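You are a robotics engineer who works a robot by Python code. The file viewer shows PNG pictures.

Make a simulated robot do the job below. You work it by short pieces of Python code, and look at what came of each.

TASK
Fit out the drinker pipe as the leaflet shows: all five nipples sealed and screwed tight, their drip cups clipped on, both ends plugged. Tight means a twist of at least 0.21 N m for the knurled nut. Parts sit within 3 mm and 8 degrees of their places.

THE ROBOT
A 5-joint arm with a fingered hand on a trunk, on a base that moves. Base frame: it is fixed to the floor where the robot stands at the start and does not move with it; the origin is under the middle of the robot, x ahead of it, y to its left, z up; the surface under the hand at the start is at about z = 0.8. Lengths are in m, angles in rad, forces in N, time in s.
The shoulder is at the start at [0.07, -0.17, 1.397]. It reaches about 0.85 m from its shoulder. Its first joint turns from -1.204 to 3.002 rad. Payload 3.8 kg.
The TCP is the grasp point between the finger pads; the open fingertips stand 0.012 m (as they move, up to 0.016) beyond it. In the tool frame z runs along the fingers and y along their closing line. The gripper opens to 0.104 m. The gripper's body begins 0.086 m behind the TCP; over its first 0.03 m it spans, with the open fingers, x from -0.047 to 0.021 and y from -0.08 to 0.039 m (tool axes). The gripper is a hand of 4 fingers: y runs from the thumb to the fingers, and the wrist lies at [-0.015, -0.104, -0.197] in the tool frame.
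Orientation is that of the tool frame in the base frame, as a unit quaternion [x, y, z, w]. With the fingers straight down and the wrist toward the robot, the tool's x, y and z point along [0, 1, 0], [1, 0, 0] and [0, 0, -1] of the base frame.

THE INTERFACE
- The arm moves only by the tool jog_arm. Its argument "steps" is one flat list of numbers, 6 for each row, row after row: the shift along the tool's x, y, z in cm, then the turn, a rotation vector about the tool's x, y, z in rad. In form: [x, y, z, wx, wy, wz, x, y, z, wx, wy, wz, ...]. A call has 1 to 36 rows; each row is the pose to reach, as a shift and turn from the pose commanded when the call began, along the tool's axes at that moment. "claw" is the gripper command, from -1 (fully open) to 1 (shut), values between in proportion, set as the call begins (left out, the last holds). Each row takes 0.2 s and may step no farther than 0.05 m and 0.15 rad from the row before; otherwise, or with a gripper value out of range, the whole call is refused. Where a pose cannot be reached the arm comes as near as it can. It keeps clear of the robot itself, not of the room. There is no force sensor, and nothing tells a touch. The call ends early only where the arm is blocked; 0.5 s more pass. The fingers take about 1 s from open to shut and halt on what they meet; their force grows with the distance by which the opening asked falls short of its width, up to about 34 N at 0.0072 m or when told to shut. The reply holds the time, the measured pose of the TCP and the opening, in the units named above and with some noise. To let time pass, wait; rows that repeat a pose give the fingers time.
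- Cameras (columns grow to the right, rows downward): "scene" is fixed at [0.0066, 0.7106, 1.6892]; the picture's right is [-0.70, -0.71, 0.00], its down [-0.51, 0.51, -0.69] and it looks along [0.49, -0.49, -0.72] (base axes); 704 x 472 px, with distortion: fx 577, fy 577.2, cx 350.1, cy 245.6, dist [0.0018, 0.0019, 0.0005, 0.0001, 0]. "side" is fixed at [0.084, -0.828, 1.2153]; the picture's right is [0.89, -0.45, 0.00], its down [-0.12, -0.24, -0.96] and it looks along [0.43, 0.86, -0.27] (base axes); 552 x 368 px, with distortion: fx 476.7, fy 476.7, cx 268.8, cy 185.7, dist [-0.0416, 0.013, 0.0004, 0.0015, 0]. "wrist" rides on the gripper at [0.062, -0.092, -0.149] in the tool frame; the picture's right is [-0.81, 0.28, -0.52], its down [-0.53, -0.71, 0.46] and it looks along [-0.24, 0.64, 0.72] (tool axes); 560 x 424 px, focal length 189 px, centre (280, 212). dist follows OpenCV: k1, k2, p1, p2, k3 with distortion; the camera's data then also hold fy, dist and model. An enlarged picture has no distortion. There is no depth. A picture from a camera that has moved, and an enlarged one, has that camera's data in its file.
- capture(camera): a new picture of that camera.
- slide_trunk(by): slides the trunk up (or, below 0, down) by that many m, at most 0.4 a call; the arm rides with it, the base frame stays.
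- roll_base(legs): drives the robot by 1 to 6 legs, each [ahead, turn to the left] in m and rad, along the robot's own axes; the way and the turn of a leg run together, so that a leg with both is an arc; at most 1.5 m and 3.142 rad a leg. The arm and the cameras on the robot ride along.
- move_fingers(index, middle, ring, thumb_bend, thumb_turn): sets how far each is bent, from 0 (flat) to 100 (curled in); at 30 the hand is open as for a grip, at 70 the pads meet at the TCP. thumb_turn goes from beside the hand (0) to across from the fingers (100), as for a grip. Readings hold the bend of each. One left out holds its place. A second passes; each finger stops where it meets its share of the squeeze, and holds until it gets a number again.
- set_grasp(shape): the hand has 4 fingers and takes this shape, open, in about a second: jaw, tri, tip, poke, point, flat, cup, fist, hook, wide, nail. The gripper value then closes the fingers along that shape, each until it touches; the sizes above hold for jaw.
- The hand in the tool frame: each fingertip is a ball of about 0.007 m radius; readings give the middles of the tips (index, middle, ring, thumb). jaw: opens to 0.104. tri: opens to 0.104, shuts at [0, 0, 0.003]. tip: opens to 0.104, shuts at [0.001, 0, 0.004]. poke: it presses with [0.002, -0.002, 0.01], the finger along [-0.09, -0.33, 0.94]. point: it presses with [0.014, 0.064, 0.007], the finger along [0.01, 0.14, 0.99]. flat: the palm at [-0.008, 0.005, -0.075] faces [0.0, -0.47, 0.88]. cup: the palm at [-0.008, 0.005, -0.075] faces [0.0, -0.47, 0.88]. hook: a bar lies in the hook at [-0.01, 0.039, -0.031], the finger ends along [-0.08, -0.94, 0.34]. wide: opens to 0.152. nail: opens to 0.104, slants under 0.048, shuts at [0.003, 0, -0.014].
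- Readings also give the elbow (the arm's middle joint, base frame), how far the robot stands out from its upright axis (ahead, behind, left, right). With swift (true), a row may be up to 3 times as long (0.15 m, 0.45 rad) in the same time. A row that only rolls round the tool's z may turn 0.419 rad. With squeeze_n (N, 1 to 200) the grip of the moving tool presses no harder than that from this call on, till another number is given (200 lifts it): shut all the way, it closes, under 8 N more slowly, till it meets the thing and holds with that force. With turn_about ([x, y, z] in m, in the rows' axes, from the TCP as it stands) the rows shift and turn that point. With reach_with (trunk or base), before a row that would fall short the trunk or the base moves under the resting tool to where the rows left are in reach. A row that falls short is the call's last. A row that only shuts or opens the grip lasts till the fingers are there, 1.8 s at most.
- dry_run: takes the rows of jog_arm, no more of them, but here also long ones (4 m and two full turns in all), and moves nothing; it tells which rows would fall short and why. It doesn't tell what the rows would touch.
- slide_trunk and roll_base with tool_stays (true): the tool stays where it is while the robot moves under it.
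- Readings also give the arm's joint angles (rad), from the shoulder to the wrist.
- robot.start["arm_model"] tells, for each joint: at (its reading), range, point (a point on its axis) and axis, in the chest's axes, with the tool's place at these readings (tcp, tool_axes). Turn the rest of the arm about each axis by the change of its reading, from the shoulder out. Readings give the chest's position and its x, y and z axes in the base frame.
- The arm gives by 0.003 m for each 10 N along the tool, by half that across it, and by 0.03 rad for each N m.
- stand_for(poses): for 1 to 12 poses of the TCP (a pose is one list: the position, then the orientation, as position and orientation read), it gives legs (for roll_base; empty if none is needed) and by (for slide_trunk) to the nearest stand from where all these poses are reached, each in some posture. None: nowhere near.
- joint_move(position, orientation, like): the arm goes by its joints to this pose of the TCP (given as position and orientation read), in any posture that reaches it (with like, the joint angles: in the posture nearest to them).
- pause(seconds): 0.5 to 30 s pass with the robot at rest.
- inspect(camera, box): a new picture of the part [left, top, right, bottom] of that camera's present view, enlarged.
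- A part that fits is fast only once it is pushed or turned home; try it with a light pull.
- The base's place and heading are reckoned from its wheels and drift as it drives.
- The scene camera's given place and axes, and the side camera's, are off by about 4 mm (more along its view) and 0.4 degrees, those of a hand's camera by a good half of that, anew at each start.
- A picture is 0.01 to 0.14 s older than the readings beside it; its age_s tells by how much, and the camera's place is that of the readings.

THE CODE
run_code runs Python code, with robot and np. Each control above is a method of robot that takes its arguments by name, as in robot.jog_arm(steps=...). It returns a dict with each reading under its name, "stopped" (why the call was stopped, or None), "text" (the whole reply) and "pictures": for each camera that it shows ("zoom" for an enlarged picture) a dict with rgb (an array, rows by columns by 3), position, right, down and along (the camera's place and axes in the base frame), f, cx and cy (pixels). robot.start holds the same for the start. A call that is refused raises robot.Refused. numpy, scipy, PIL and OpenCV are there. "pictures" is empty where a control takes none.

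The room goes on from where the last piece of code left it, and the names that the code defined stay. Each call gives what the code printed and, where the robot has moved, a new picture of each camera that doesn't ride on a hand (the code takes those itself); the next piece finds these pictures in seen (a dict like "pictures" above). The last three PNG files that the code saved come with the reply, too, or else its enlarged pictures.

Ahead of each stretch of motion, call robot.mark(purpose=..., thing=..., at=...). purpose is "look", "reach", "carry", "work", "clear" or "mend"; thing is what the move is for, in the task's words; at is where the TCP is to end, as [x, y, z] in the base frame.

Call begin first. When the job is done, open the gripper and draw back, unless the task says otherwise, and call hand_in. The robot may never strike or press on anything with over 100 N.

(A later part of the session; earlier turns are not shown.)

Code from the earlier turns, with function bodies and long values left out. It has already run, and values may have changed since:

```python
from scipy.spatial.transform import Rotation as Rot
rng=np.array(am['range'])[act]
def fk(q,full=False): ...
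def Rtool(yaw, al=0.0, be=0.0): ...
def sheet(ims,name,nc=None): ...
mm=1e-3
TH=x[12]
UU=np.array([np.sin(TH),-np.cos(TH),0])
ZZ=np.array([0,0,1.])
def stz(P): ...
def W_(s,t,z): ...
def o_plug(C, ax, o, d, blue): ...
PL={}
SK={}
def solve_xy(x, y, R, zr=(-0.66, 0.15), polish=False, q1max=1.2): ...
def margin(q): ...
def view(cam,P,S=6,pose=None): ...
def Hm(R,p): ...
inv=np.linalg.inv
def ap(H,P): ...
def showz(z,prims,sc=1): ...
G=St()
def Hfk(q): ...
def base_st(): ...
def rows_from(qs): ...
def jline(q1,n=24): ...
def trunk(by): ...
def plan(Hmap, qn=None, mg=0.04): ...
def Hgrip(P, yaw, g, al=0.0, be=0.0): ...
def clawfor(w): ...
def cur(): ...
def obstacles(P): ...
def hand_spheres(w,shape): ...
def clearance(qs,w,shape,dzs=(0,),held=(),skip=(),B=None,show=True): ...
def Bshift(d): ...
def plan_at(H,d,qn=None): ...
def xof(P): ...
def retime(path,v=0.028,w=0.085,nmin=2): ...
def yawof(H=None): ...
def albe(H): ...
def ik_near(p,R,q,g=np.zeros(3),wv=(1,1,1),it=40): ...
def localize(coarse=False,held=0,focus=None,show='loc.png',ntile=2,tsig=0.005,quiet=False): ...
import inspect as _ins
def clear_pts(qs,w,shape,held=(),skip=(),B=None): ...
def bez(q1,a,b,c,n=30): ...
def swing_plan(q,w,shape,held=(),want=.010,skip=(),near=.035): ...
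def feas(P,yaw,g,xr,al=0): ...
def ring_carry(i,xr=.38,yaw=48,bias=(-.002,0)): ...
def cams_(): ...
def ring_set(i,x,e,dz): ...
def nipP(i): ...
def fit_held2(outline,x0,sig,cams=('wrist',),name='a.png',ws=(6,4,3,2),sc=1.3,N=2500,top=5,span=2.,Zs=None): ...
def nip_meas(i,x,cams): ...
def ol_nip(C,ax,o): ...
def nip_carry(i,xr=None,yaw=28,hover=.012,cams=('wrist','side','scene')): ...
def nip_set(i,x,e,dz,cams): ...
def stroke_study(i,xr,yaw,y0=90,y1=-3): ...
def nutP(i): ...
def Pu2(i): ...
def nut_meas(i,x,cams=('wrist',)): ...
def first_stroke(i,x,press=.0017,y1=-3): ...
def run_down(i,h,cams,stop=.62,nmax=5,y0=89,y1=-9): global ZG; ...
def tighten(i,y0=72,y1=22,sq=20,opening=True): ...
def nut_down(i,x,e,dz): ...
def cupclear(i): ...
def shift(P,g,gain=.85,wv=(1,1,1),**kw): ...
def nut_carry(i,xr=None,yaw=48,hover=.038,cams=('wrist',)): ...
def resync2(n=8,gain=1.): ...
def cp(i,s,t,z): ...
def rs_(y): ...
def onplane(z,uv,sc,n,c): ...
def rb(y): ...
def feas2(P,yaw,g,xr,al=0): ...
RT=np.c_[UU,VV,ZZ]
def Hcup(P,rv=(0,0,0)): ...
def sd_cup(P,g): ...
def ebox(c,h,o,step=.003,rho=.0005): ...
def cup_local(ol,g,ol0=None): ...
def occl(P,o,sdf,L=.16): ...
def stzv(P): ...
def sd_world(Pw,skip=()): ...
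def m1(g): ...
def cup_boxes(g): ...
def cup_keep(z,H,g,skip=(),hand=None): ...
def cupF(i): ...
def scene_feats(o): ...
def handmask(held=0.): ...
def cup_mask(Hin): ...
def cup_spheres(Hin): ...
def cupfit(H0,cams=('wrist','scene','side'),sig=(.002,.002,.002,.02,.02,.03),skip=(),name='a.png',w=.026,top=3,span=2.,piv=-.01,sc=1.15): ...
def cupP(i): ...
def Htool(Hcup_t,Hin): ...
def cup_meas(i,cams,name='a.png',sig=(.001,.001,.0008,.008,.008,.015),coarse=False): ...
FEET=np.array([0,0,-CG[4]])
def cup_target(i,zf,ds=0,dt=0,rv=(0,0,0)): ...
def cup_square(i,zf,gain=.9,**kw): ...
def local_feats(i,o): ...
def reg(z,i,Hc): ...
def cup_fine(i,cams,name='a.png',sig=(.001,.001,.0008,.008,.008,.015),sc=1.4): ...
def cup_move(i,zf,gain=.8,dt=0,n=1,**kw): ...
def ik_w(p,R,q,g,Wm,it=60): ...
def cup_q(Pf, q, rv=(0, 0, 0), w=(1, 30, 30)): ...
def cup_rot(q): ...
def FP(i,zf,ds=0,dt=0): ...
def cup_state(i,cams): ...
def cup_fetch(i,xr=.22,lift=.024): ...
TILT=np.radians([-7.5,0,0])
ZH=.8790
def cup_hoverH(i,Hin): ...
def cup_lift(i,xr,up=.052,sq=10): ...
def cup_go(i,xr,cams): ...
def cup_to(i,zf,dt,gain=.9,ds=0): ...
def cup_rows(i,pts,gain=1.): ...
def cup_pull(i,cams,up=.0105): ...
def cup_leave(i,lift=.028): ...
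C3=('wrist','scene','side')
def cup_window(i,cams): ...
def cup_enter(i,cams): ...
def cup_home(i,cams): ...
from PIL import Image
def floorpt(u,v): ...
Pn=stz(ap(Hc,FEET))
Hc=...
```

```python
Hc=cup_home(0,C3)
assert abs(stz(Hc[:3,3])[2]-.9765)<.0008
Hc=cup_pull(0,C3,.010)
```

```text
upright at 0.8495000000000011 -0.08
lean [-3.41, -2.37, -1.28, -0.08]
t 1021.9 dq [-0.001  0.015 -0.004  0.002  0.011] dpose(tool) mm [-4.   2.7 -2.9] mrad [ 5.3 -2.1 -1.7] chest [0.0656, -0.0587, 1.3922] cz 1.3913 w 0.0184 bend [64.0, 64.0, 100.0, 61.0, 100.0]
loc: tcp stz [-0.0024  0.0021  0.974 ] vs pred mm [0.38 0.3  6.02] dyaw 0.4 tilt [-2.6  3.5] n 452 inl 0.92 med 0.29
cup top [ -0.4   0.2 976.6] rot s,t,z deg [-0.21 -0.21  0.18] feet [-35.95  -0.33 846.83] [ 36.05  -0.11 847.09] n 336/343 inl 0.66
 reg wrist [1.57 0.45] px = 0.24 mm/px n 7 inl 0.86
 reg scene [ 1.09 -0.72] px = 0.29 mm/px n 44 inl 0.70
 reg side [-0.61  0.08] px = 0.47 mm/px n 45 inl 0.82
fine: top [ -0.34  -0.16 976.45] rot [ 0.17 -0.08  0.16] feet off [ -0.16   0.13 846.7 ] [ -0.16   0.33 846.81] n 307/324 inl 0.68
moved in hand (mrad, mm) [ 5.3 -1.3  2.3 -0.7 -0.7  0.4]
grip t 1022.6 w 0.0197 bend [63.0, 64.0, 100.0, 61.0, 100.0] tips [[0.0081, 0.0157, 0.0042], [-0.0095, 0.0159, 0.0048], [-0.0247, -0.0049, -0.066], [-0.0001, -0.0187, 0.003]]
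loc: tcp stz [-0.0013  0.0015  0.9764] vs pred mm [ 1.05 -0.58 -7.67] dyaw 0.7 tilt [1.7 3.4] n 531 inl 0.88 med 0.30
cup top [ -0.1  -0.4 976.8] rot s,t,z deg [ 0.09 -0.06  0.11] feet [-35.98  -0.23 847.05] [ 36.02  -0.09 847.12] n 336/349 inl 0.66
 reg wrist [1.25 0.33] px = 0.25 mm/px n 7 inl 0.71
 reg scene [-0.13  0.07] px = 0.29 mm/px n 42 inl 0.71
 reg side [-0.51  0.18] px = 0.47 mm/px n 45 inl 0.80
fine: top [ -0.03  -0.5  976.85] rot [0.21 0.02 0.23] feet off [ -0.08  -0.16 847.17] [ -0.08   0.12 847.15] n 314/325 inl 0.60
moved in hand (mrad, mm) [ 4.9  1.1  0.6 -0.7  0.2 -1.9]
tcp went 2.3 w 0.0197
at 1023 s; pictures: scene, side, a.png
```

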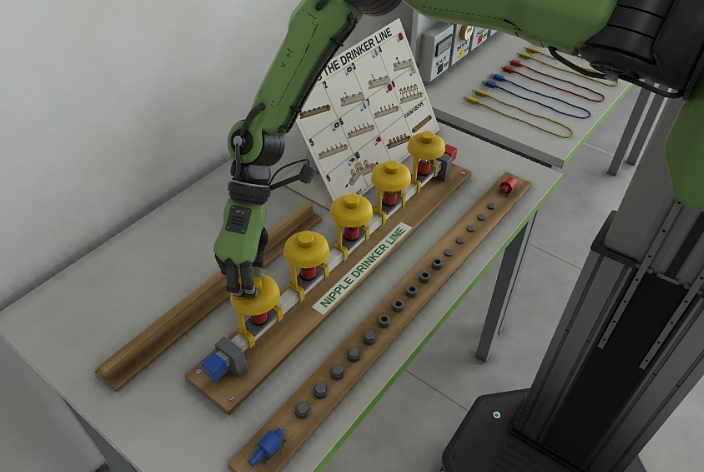

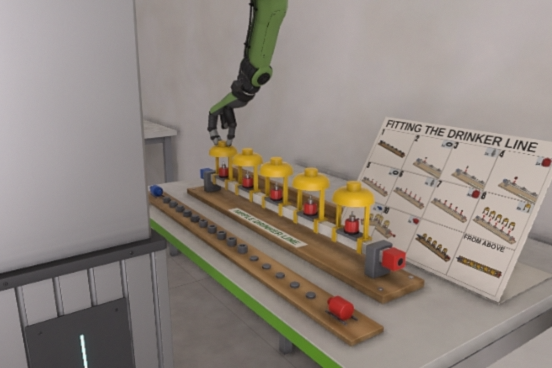

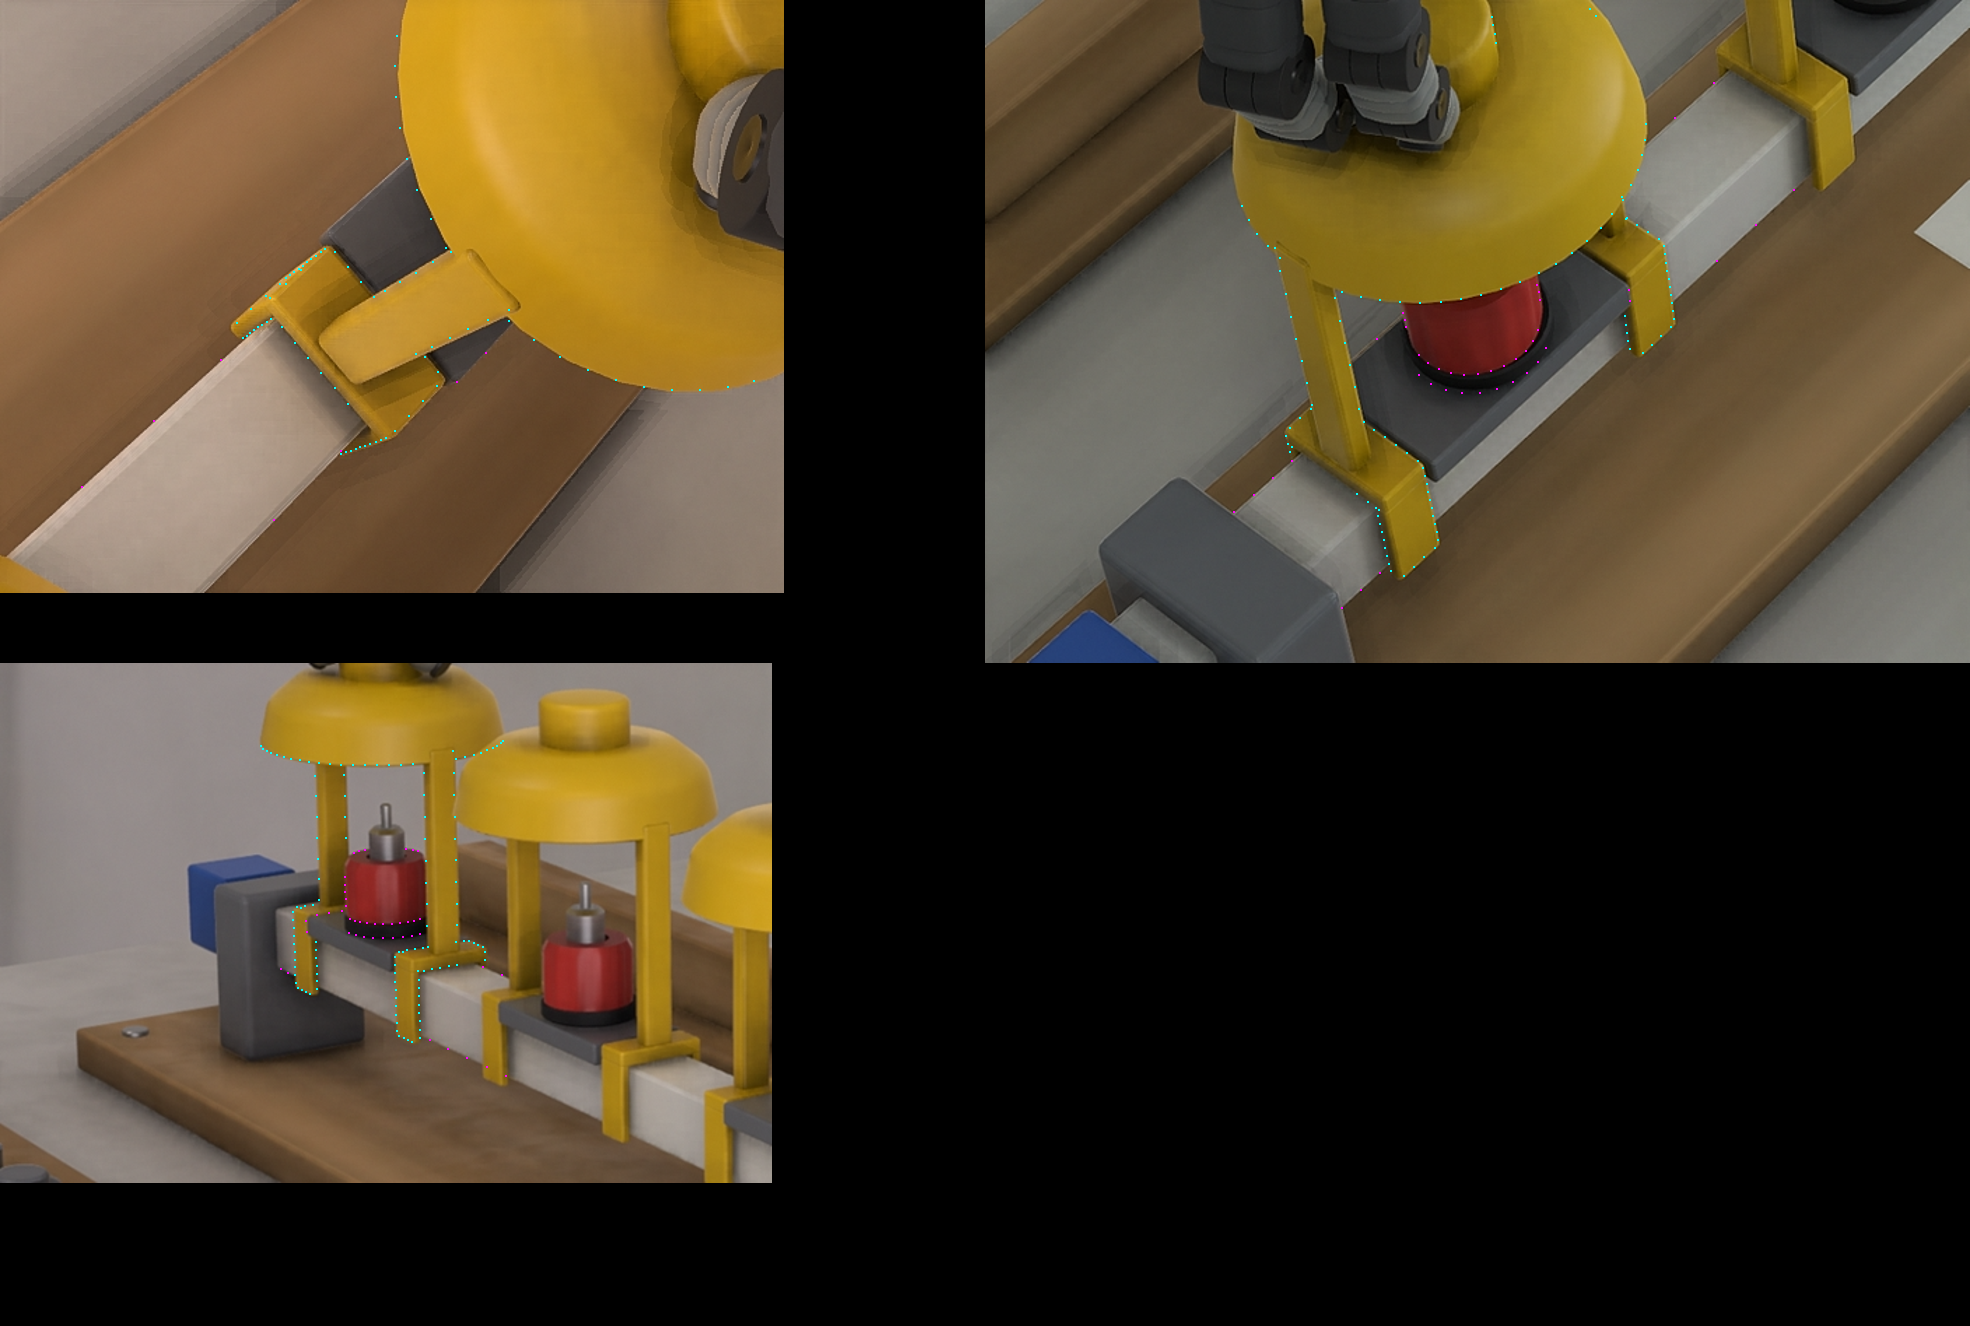

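```python
cup_leave(0);resync2(n=0,gain=.7);localize(ntile=3,show=None)
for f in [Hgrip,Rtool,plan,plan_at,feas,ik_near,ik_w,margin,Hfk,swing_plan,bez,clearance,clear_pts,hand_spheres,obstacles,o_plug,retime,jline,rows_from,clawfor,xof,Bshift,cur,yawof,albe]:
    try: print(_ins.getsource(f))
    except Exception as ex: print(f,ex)
print(PL);print(SK)
```

```text
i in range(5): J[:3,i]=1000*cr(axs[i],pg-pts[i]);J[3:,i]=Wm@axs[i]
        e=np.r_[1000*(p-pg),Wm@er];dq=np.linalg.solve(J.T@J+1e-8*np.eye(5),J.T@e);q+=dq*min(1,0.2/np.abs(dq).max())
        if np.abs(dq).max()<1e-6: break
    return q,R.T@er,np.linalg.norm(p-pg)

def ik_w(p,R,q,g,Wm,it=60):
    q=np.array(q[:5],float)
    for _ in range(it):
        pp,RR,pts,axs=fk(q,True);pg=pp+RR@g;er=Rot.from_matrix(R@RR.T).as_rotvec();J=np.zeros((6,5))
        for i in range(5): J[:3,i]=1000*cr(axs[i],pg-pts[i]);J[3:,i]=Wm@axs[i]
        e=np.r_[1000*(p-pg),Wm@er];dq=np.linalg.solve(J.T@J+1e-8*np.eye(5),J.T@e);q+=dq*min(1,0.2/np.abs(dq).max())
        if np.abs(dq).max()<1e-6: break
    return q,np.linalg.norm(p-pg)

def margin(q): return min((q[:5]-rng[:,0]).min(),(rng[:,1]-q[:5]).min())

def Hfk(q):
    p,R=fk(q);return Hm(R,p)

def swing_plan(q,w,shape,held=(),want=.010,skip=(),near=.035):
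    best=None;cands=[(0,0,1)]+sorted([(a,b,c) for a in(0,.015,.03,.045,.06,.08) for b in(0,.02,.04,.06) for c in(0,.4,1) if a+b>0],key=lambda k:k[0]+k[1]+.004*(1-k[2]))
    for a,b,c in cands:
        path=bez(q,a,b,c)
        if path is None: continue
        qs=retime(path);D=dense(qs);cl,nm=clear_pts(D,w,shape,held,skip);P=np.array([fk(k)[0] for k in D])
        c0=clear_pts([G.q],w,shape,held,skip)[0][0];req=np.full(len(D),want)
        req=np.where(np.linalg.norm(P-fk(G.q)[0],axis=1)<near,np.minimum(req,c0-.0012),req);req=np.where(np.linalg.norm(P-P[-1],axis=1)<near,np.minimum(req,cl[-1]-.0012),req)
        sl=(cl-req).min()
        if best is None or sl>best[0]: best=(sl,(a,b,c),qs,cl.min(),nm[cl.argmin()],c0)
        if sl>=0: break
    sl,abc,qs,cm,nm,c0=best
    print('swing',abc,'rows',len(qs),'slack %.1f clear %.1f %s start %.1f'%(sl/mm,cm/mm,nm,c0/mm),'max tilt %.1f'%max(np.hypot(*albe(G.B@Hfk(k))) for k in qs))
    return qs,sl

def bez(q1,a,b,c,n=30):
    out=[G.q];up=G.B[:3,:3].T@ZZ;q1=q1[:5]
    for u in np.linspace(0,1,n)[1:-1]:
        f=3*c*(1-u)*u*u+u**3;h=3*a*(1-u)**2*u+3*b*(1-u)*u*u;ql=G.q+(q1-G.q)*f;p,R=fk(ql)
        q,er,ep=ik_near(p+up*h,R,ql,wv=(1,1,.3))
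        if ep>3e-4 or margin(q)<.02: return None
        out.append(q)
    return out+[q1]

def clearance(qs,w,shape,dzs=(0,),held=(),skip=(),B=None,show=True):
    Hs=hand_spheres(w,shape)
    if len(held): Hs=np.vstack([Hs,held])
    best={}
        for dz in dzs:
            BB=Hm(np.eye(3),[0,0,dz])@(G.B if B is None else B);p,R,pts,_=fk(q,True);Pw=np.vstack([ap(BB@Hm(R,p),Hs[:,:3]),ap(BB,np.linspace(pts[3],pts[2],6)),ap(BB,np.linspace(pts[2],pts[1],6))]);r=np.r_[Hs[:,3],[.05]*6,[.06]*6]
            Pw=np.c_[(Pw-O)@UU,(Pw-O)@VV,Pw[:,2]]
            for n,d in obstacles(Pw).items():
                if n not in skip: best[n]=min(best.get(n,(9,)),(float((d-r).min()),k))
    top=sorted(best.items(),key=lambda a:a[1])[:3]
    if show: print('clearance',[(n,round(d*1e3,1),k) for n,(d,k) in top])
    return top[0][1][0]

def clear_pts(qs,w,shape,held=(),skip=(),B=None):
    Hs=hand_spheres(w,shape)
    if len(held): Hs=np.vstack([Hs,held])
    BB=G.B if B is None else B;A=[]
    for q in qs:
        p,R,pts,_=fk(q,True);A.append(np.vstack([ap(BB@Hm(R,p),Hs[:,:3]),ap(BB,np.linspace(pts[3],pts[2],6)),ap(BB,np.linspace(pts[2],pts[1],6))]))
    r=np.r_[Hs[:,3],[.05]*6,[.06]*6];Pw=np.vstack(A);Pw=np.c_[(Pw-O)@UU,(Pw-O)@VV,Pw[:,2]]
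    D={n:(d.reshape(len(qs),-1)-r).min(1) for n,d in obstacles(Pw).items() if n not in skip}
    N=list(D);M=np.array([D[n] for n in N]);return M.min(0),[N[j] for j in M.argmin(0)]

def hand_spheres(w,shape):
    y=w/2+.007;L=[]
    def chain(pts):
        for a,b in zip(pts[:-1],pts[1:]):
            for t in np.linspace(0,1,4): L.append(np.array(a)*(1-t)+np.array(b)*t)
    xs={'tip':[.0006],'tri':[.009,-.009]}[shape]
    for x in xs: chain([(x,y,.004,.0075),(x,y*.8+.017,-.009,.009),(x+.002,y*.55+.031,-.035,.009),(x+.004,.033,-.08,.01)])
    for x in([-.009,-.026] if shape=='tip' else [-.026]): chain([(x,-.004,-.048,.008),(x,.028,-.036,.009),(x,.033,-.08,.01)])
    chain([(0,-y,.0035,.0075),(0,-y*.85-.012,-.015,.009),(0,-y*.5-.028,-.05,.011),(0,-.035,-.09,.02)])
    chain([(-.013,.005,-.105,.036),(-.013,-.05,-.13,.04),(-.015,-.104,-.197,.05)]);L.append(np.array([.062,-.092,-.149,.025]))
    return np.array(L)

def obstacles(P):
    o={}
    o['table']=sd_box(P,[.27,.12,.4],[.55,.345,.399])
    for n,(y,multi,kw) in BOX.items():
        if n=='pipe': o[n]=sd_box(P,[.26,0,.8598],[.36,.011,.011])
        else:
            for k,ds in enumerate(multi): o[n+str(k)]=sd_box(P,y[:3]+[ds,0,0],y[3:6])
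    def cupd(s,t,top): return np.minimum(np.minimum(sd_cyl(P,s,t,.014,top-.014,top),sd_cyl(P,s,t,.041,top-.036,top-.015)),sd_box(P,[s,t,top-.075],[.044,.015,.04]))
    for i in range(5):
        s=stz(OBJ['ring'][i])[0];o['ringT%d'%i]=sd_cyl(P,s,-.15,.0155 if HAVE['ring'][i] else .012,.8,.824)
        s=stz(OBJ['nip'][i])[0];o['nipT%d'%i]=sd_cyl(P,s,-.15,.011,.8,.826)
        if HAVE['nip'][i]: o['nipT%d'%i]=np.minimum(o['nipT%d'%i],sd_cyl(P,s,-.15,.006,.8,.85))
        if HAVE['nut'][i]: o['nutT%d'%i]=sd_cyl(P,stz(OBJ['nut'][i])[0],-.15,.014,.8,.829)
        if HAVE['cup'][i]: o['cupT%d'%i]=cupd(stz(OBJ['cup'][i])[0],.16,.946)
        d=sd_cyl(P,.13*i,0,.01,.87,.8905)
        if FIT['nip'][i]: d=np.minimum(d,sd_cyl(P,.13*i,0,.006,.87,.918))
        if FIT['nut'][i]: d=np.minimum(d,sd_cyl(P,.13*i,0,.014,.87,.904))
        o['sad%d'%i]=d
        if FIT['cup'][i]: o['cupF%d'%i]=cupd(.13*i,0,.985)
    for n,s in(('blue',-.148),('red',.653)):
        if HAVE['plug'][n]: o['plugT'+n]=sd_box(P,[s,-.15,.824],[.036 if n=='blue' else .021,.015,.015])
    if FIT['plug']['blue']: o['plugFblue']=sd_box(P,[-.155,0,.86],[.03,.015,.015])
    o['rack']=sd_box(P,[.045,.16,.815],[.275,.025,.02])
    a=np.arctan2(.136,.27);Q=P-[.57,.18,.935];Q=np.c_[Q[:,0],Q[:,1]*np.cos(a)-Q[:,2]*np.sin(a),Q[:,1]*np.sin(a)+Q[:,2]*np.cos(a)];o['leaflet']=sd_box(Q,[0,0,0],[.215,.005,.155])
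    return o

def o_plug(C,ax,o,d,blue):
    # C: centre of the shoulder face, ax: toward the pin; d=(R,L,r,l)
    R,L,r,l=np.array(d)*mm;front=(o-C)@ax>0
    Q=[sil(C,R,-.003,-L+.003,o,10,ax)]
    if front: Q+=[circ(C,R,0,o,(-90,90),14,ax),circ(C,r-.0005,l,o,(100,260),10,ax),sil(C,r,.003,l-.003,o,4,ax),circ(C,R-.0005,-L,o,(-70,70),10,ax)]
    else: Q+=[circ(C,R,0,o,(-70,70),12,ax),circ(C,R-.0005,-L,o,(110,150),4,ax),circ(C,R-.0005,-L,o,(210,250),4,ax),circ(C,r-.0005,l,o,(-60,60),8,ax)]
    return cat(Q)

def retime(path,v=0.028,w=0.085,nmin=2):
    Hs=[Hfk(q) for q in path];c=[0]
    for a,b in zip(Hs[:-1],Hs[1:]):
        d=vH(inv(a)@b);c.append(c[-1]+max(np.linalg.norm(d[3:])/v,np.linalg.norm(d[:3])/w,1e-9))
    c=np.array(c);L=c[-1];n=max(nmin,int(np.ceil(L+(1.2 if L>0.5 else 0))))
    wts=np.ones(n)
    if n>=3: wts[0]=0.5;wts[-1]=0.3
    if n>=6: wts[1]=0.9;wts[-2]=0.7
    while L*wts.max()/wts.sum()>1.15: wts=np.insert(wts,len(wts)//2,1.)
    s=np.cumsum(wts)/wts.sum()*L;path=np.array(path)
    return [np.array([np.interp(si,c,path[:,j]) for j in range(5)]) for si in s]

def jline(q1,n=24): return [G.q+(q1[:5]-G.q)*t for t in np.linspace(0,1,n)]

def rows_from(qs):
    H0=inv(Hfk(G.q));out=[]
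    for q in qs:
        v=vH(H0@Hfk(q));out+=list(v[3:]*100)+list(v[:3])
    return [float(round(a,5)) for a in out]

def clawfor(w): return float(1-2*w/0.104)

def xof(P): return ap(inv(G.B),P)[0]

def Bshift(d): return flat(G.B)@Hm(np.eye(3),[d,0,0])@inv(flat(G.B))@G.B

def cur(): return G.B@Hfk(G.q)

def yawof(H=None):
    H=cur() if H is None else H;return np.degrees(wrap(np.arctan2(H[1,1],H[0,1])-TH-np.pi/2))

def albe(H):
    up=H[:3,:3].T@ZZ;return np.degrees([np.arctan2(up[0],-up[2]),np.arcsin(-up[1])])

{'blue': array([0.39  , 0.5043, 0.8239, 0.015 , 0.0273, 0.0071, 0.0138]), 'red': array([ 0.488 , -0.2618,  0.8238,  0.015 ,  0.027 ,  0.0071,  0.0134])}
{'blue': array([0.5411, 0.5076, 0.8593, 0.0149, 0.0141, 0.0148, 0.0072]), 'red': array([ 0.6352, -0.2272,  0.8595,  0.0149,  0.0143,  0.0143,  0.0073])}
at 1026 s; pictures: scene, side, 2597_zoom.png, 2598_zoom.png, 2599_zoom.png
```

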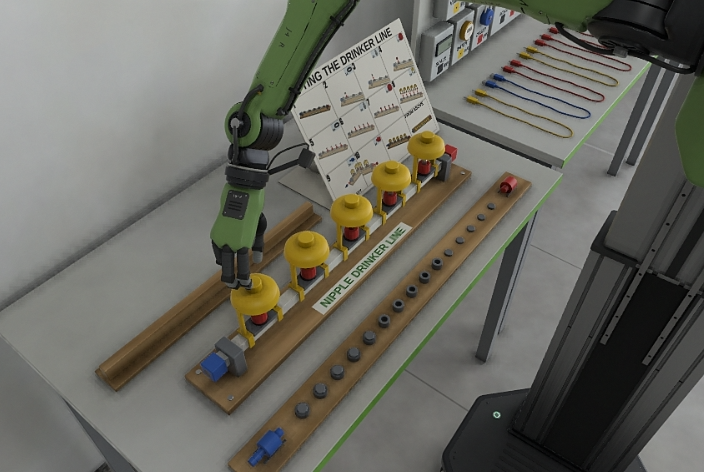

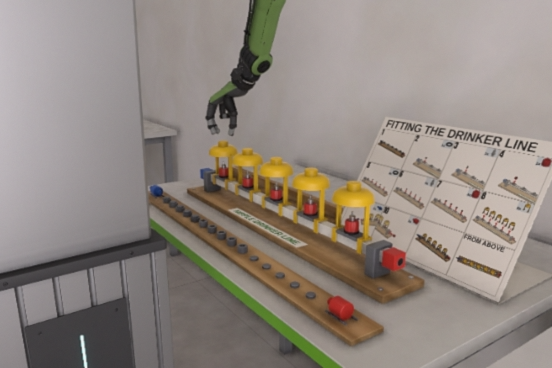

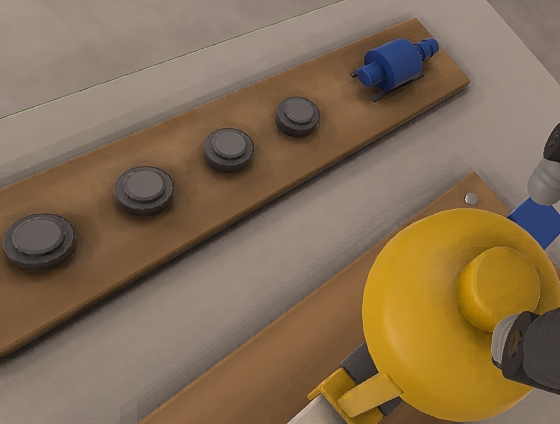

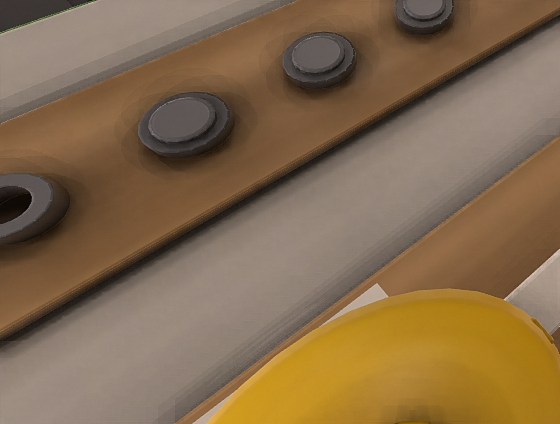

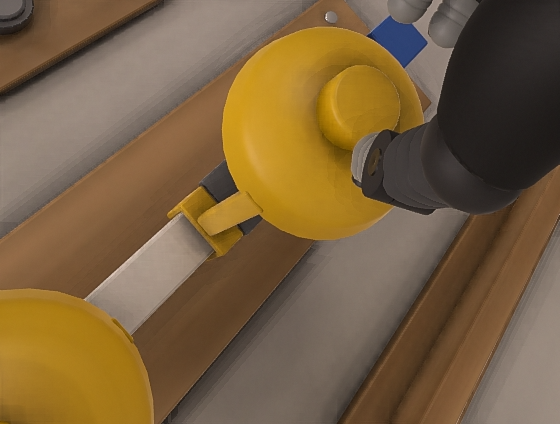

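```python
zs=[view('scene',W_(-.13,-.15,.824),6),view('scene',W_(-.125,0,.86),6),view('side',W_(.645,0,.86),6),view('side',W_(.66,-.15,.824),6)]
sheet([showz(z,[],1.3) for z in zs],'a.png',2)
z1=robot.inspect(camera='side',box=[345,205,465,285])['pictures']['zoom']
Image.fromarray(z1['rgb']).resize((1380,920),Image.LANCZOS).save('b.png')
```

```text
at 1026 s; pictures: a.png, b.png
```

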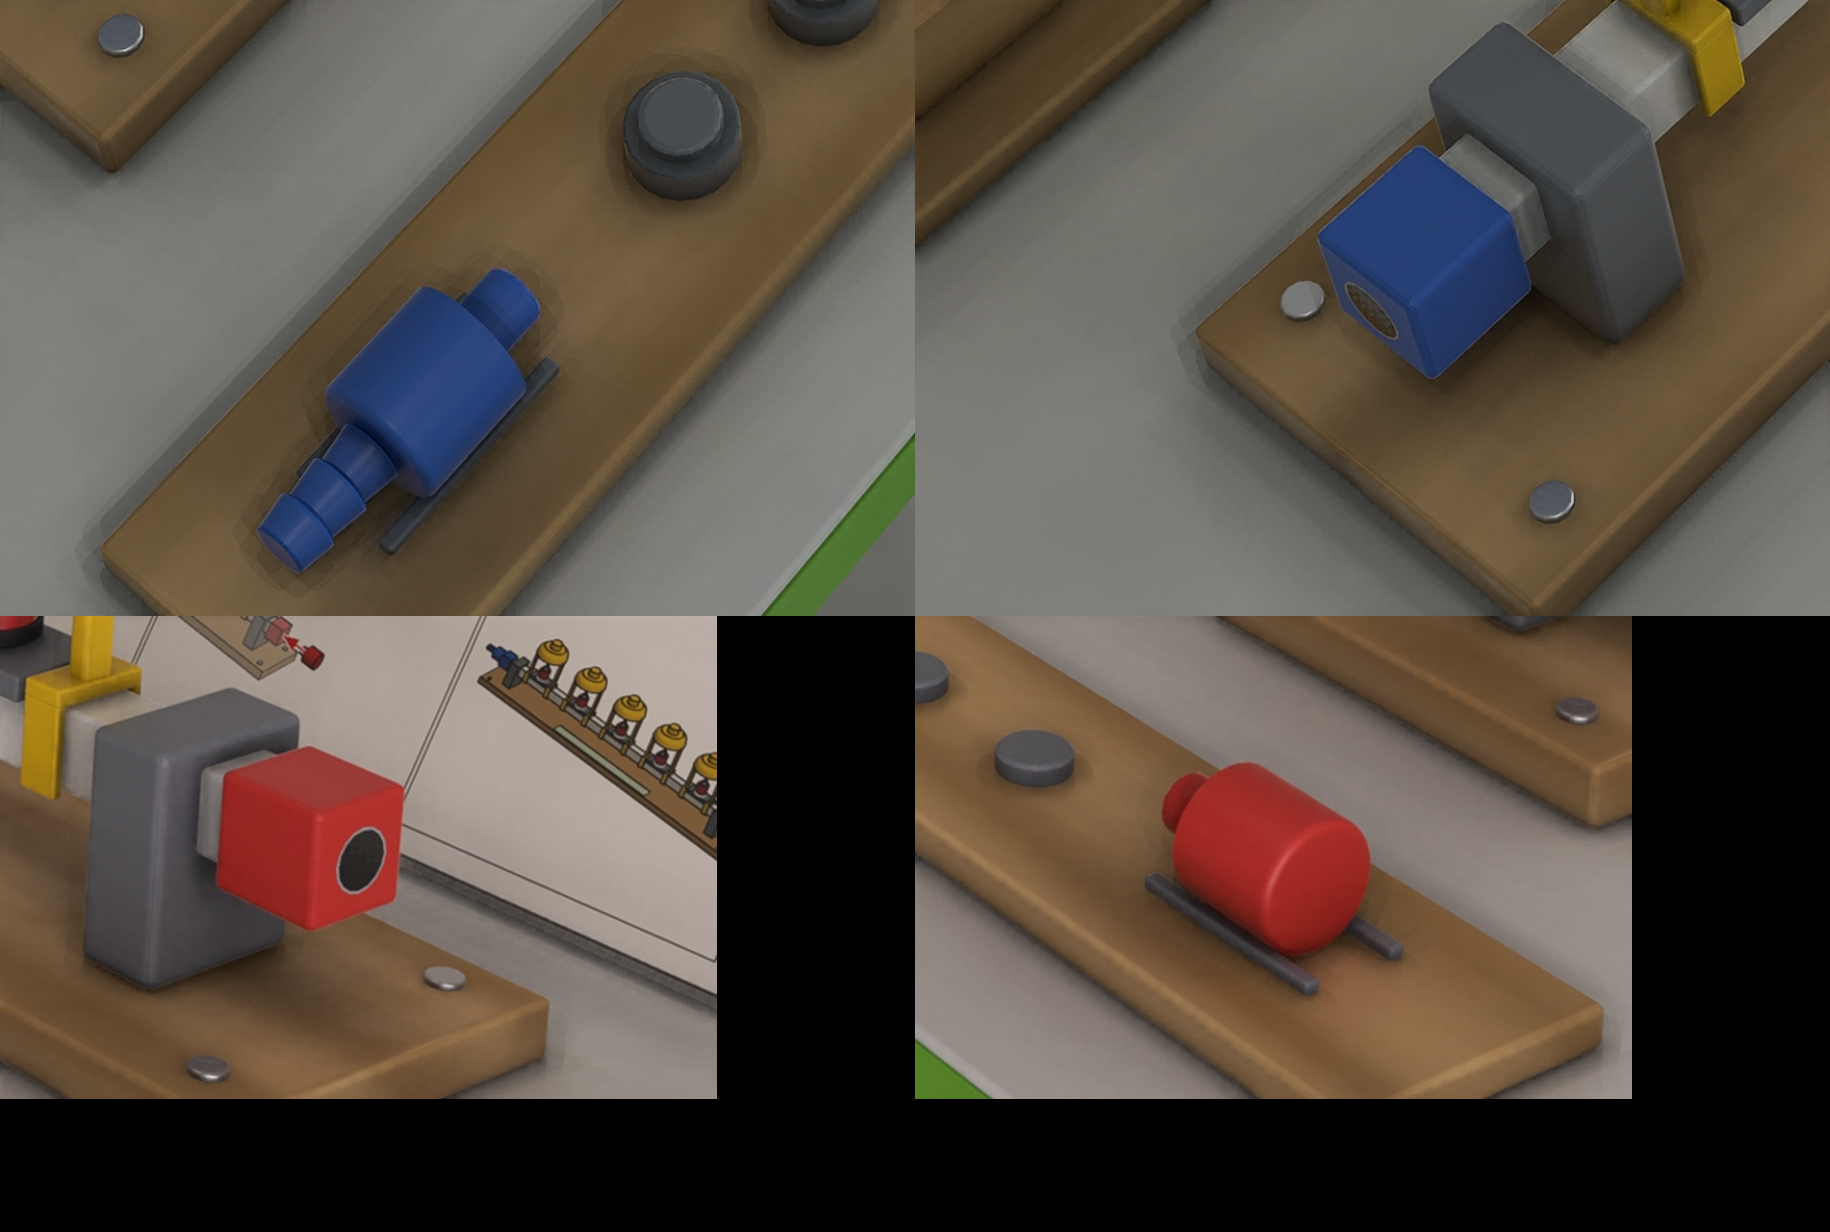

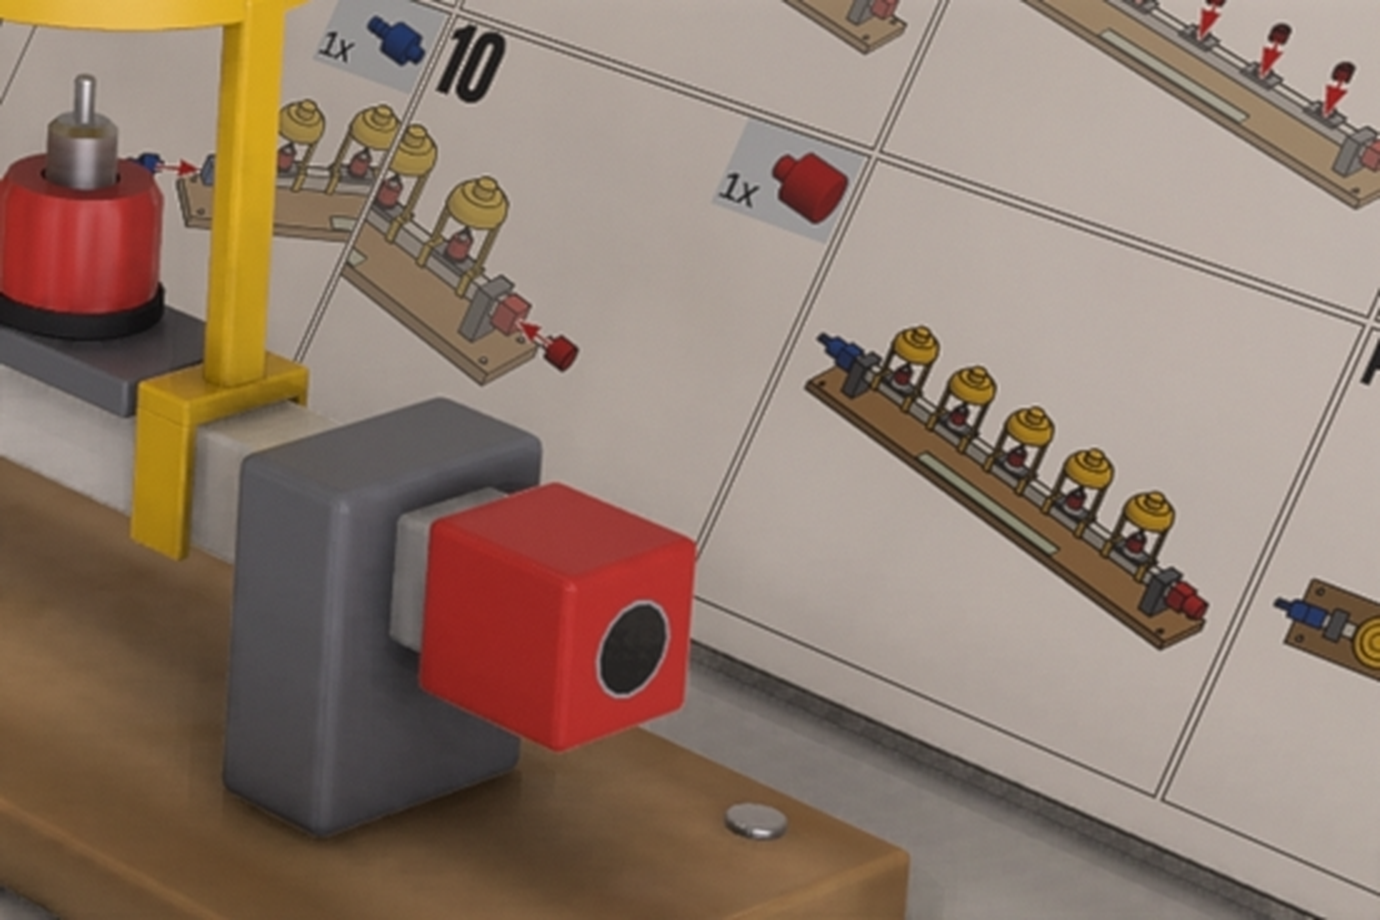

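```python
print(rng,base_st(),G.cz)
```

```text
[[-1.1519  2.9671]
 [-0.4014  2.5656]
 [ 0.0349  2.5133]
 [-2.0071  2.0071]
 [-3.002   3.002 ]] [ 0.3892 -0.5273 92.8367] 1.429269090414892
at 1026 s; pictures: none, as the robot has not moved
```

```python
def Rplug(sg,al,be):
    # sg=+1: tool x along +s (fingers toward the robot); al: lean about the closing line; be: roll about the plug axis (s)
    R0=np.array([[sg,0,0],[0,-sg,0],[0,0,-1.]]).T
    return RT@Rot.from_euler('x',be,degrees=True).as_matrix()@R0@Rot.from_euler('y',al,degrees=True).as_matrix()
def Bat(sb,tb,h,cz=0.):
    return Hm(Rot.from_euler('z',TH+np.radians(h)).as_matrix(),W_(sb,tb,cz))
print(np.round(G.B,3))
def sols(P,R,B,q1max=1.6):
    Hr=inv(B)@Hm(R,P);out=[]
    for s in solve_xy(Hr[0,3],Hr[1,3],Hr[:3,:3],q1max=q1max):
        out.append((s[:5],P[2]-s[5],margin(s)))
    return out
print(sols(cur()[:3,3],cur()[:3,:3],Bat(*base_st())),G.q,G.B[2,3],G.cz)
import time;t0=time.time()
for nm,t_,z_ in (('tray',-.15,.824),('pipe',0,.8596)):
  for sg in (1,-1):
    print(nm,'sg',sg)
    for al in (-30,-15,0,15,30):
        row=[]
        for be in (-30,-15,0,15,30,45):
            xs=[]
            for x in np.arange(-.2,.62,.04):
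                S=[s for s in sols(W_(0,t_,z_),Rplug(sg,al,be),Bat(x,-.53,91.5)) if s[2]>.08 and s[1]<1.46]
                if S: xs.append(x)
            row.append('%d:%s'%(be,('%.2f..%.2f'%(min(xs),max(xs)) if xs else '-')))
        print('  al',al,'  '.join(row))
print(time.time()-t0)
```

```text
[[-0.176 -0.984  0.004  0.081]
 [ 0.984 -0.176  0.003 -0.055]
 [-0.002  0.004  1.     1.433]
 [ 0.     0.     0.     1.   ]]
[(array([-0.9348,  1.6282,  1.3685,  0.3922,  1.3646]), np.float64(1.430389391543796), np.float64(0.2170869752370015))] [-0.9334  1.6287  1.365   0.3924  1.3627] 1.4325880123156471 1.429269090414892
tray sg 1
  al -30 -30:0.24..0.48  -15:0.28..0.48  0:0.32..0.52  15:0.36..0.56  30:0.40..0.56  45:0.08..0.12
  al -15 -30:0.28..0.44  -15:0.32..0.48  0:0.36..0.52  15:0.44..0.56  30:-  45:-
  al 0 -30:0.32..0.40  -15:0.36..0.44  0:0.40..0.48  15:0.52..0.52  30:-  45:0.60..0.60
  al 15 -30:0.32..0.36  -15:0.36..0.40  0:0.44..0.44  15:-  30:-  45:0.52..0.56
  al 30 -30:0.32..0.32  -15:0.36..0.36  0:-  15:-  30:-  45:0.52..0.52
tray sg -1
  al -30 -30:0.40..0.48  -15:0.24..0.28  0:-  15:-  30:-  45:-
  al -15 -30:0.56..0.56  -15:0.36..0.44  0:0.08..0.12  15:-  30:-  45:-
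  al 0 -30:-  -15:0.08..0.52  0:0.20..0.24  15:-  30:-  45:-
  al 15 -30:-  -15:0.20..0.60  0:0.28..0.36  15:-  30:-  45:-
  al 30 -30:0.16..0.24  -15:0.32..0.60  0:0.40..0.44  15:-  30:-  45:-
pipe sg 1
  al -30 -30:0.16..0.40  -15:0.24..0.44  0:0.32..0.48  15:0.36..0.56  30:0.48..0.60  45:-0.20..-0.20
  al -15 -30:0.24..0.32  -15:0.32..0.40  0:0.40..0.48  15:0.52..0.52  30:-  45:-
  al 0 -30:-  -15:0.36..0.36  0:0.44..0.44  15:-  30:-  45:0.60..0.60
  al 15 -30:-  -15:-  0:-  15:-  30:-  45:-
  al 30 -30:-  -15:-  0:-  15:-  30:-  45:-
pipe sg -1
  al -30 -30:0.44..0.44  -15:0.36..0.40  0:-0.12..0.32  15:0.00..0.12  30:-  45:-
  al -15 -30:0.52..0.52  -15:0.44..0.48  0:0.28..0.40  15:0.08..0.28  30:-  45:-
  al 0 -30:-  -15:0.52..0.56  0:0.12..0.48  15:0.20..0.40  30:-  45:-
  al 15 -30:-  -15:-  0:0.28..0.56  15:0.28..0.48  30:0.28..0.36  45:-
  al 30 -30:-0.16..0.16  -15:0.28..0.28  0:0.40..0.60  15:0.40..0.52  30:0.40..0.48  45:0.44..0.44
7.375509977340698
at 1026 s; pictures: none, as the robot has not moved
```

```python
def axq(Pw,axw,Hin,q,B=None,w=(0.02,30,30)):
    # joints that put the part's origin at Pw with its x axis along axw; roll about the axis is free
    B=G.B if B is None else B;Bi=inv(B);p=ap(Bi,Pw);a=Bi[:3,:3]@axw;q=np.array(q[:5],float)
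    for _ in range(60):
        pp,RR,pts,axs=fk(q,True);pg=pp+RR@Hin[:3,3];an=RR@Hin[:3,0];J=np.zeros((6,5))
        for i in range(5): J[:3,i]=np.cross(axs[i],pg-pts[i]);J[3:,i]=.1*np.cross(axs[i],an)
        e=np.r_[p-pg,.1*(a-an)];dq=np.linalg.solve(J.T@J+1e-9*np.eye(5),J.T@e);q+=dq*min(1,.15/max(np.abs(dq).max(),1e-12))
        if np.abs(dq).max()<1e-7: break
    return q,np.linalg.norm(e),np.linalg.svd(J)[1][-1]
def rollof(H):
    z=RT.T@H[:3,2];return np.degrees(np.arctan2(z[1],-z[2]))
gP=np.array([0,0,.0035])
def study(name,sg,al,x,bp,bs,tb=-.53,h=92.):
    s0=-.14 if name=='blue' else .66;ax=UU*(1 if name=='blue' else -1);out='sg %d al %d x %.2f |'%(sg,al,x);res=[]
    for nm,P,be in(('tray',W_(s0,-.15,.824),bp),('pipe',W_(s0,0,.8596),bs)):
        R=Rplug(sg,al,be);S=[s for s in sols(P-R@gP,R,Bat(s0+x,tb,h)) if s[1]<1.47 and s[2]>.02]
        if not S: return None
        for q,cz,mg in S:
            B=Bat(s0+x,tb,h,cz);Hin=inv(Hm(R,P-R@gP))@Hm(np.c_[ax,np.cross(ZZ,ax),ZZ],P)
            q2,e,sv=axq(P-.025*ax,ax,Hin,q,B)
            out+=' %s be %d q %s cz %.3f mg %.2f'%(nm,be,np.round(q,2),cz,mg)+(' sv %.3f back25: e %.4f dbe %.1f mg %.2f |'%(sv,e,rollof(B@Hfk(q2))-be,margin(q2)) if nm=='pipe' else ' |')
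    print(out)
for al in(-8,-12,-16,-20):
    for x in(.40,.43,.46):
        study('blue',1,al,x,0,0)
print()
for al,x,bp,bs in[(0,.12,-15,0),(0,.14,-10,0),(0,.14,-5,0),(0,.14,-5,5),(0,.2,0,0),(-5,.14,-5,5),(-8,.14,0,5),(-8,.14,0,10),(-10,.12,0,10),(-15,.1,0,10),(-15,.1,0,15),(-8,.10,-5,8),(-8,.10,-10,8)]:
    study('red',-1,al,x,bp,bs)
```

```text
sg 1 al -8 x 0.40 | tray be 0 q [-1.03  2.03  1.58  0.72  0.63] cz 1.210 mg 0.12 | pipe be 0 q [-1.09  1.97  1.    1.28  0.55] cz 1.189 mg 0.06 sv 0.069 back25: e 0.0000 dbe 4.7 mg 0.05 |
sg 1 al -8 x 0.43 | tray be 0 q [-0.97  2.09  1.54  0.79  0.7 ] cz 1.177 mg 0.18 | tray be 0 q [-0.22  2.46  0.96  1.87  1.37] cz 0.680 mg 0.10 | pipe be 0 q [-1.03  2.03  0.92  1.38  0.63] cz 1.143 mg 0.12 sv 0.065 back25: e 0.0000 dbe 5.0 mg 0.10 |
sg 1 al -8 x 0.46 | tray be 0 q [-0.9   2.15  1.48  0.88  0.79] cz 1.135 mg 0.25 | tray be 0 q [-0.3   2.45  1.01  1.76  1.32] cz 0.722 mg 0.12 | pipe be 0 q [-0.95  2.1   0.8   1.54  0.73] cz 1.068 mg 0.20 sv 0.057 back25: e 0.0000 dbe 5.3 mg 0.17 | pipe be 0 q [-0.79  2.23  0.46  1.96  0.91] cz 0.893 mg 0.04 sv 0.035 back25: e 0.0000 dbe 5.9 mg 0.08 |
sg 1 al -12 x 0.40 | tray be 0 q [-1.01  1.98  1.61  0.66  0.56] cz 1.215 mg 0.14 | pipe be 0 q [-1.06  1.92  1.04  1.22  0.49] cz 1.198 mg 0.09 sv 0.071 back25: e 0.0000 dbe 4.8 mg 0.08 |
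sg 1 al -12 x 0.43 | tray be 0 q [-0.95  2.04  1.57  0.73  0.64] cz 1.183 mg 0.20 | pipe be 0 q [-1.    1.99  0.98  1.3   0.57] cz 1.155 mg 0.15 sv 0.067 back25: e 0.0000 dbe 5.1 mg 0.13 |
sg 1 al -12 x 0.46 | tray be 0 q [-0.89  2.1   1.53  0.81  0.72] cz 1.144 mg 0.26 | tray be 0 q [-0.25  2.44  1.02  1.74  1.31] cz 0.707 mg 0.12 | pipe be 0 q [-0.93  2.06  0.88  1.43  0.66] cz 1.091 mg 0.22 sv 0.061 back25: e 0.0000 dbe 5.3 mg 0.19 | pipe be 0 q [-0.72  2.23  0.45  1.98  0.91] cz 0.862 mg 0.03 sv 0.033 back25: e 0.0000 dbe 6.0 mg 0.06 |
sg 1 al -16 x 0.40 | tray be 0 q [-0.99  1.92  1.64  0.61  0.48] cz 1.219 mg 0.16 | pipe be 0 q [-1.03  1.88  1.07  1.17  0.43] cz 1.205 mg 0.12 sv 0.072 back25: e 0.0000 dbe 5.0 mg 0.11 |
sg 1 al -16 x 0.43 | tray be 0 q [-0.94  1.98  1.61  0.67  0.56] cz 1.189 mg 0.21 | pipe be 0 q [-0.98  1.94  1.02  1.24  0.51] cz 1.165 mg 0.18 sv 0.069 back25: e 0.0000 dbe 5.2 mg 0.16 |
sg 1 al -16 x 0.46 | tray be 0 q [-0.87  2.05  1.56  0.74  0.65] cz 1.151 mg 0.28 | tray be 0 q [-0.21  2.44  1.03  1.71  1.29] cz 0.692 mg 0.13 | pipe be 0 q [-0.91  2.01  0.94  1.34  0.6 ] cz 1.109 mg 0.24 sv 0.064 back25: e 0.0000 dbe 5.4 mg 0.21 | pipe be 0 q [-0.65  2.23  0.45  1.98  0.91] cz 0.836 mg 0.03 sv 0.032 back25: e 0.0000 dbe 6.0 mg 0.06 |
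sg 1 al -20 x 0.40 | tray be 0 q [-0.97  1.86  1.67  0.57  0.41] cz 1.222 mg 0.18 | pipe be 0 q [-1.    1.83  1.1   1.13  0.37] cz 1.211 mg 0.15 sv 0.073 back25: e 0.0000 dbe 5.2 mg 0.14 |
sg 1 al -20 x 0.43 | tray be 0 q [-0.92  1.93  1.64  0.62  0.49] cz 1.193 mg 0.23 | pipe be 0 q [-0.95  1.89  1.06  1.19  0.45] cz 1.173 mg 0.20 sv 0.071 back25: e 0.0000 dbe 5.4 mg 0.18 |
sg 1 al -20 x 0.46 | tray be 0 q [-0.86  2.    1.6   0.68  0.58] cz 1.157 mg 0.29 | tray be 0 q [-0.16  2.44  1.05  1.67  1.28] cz 0.678 mg 0.13 | pipe be 0 q [-0.89  1.96  1.    1.27  0.54] cz 1.122 mg 0.26 sv 0.067 back25: e 0.0000 dbe 5.6 mg 0.24 | pipe be 0 q [-0.59  2.23  0.45  1.97  0.91] cz 0.813 mg 0.04 sv 0.032 back25: e 0.0000 dbe 6.0 mg 0.07 |

sg -1 al 0 x 0.14 | tray be -10 q [-0.88  0.66  2.04 -1.29  2.1 ] cz 1.388 mg 0.27 | pipe be 0 q [-0.81  0.81  1.61 -1.01  2.15] cz 1.458 mg 0.34 sv 0.043 back25: e 0.0000 dbe -1.2 mg 0.27 |
sg -1 al 0 x 0.14 | tray be -5 q [-1.    0.84  2.3  -1.52  2.27] cz 1.315 mg 0.16 | pipe be 0 q [-0.81  0.81  1.61 -1.01  2.15] cz 1.458 mg 0.34 sv 0.043 back25: e 0.0000 dbe -1.2 mg 0.27 |
sg -1 al 0 x 0.14 | tray be -5 q [-1.    0.84  2.3  -1.52  2.27] cz 1.315 mg 0.16 | pipe be 5 q [-0.99  1.    1.85 -1.2   2.38] cz 1.395 mg 0.16 sv 0.027 back25: e 0.0000 dbe -1.8 mg 0.06 |
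sg -1 al -5 x 0.14 | tray be -5 q [-0.88  0.71  2.2  -1.56  2.08] cz 1.341 mg 0.27 | pipe be 5 q [-0.83  0.86  1.74 -1.24  2.14] cz 1.423 mg 0.32 sv 0.041 back25: e 0.0000 dbe -0.9 mg 0.24 |
sg -1 al -8 x 0.14 | tray be 0 q [-0.87  0.78  2.36 -1.81  2.09] cz 1.290 mg 0.15 | pipe be 5 q [-0.76  0.82  1.69 -1.27  2.04] cz 1.434 mg 0.39 sv 0.046 back25: e 0.0000 dbe -0.6 mg 0.31 |
sg -1 al -8 x 0.14 | tray be 0 q [-0.87  0.78  2.36 -1.81  2.09] cz 1.290 mg 0.15 | pipe be 10 q [-0.87  0.93  1.87 -1.43  2.18] cz 1.385 mg 0.28 sv 0.038 back25: e 0.0000 dbe -0.6 mg 0.19 |
sg -1 al -10 x 0.12 | tray be 0 q [-0.93  0.78  2.37 -1.81  2.1 ] cz 1.290 mg 0.15 | pipe be 10 q [-0.91  0.93  1.87 -1.43  2.18] cz 1.387 mg 0.25 sv 0.038 back25: e 0.0000 dbe -0.7 mg 0.15 |
sg -1 al -15 x 0.10 | tray be 0 q [-0.92  0.74  2.34 -1.84  2.02] cz 1.297 mg 0.17 | pipe be 10 q [-0.88  0.88  1.83 -1.46  2.09] cz 1.397 mg 0.28 sv 0.043 back25: e 0.0000 dbe -0.5 mg 0.19 |
sg -1 al -15 x 0.10 | tray be 0 q [-0.92  0.74  2.34 -1.84  2.02] cz 1.297 mg 0.17 | pipe be 15 q [-0.96  0.97  1.96 -1.61  2.2 ] cz 1.355 mg 0.19 sv 0.038 back25: e 0.0000 dbe -0.5 mg 0.10 |
sg -1 al -8 x 0.10 | tray be -5 q [-0.99  0.75  2.23 -1.55  2.13] cz 1.336 mg 0.16 | pipe be 8 q [-1.    0.96  1.87 -1.33  2.28] cz 1.392 mg 0.15 sv 0.032 back25: e 0.0000 dbe -1.3 mg 0.06 |
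sg -1 al -8 x 0.10 | tray be -10 q [-0.86  0.59  1.95 -1.32  1.96] cz 1.413 mg 0.29 | pipe be 8 q [-1.    0.96  1.87 -1.33  2.28] cz 1.392 mg 0.15 sv 0.032 back25: e 0.0000 dbe -1.3 mg 0.06 |
at 1026 s; pictures: none, as the robot has not moved
```

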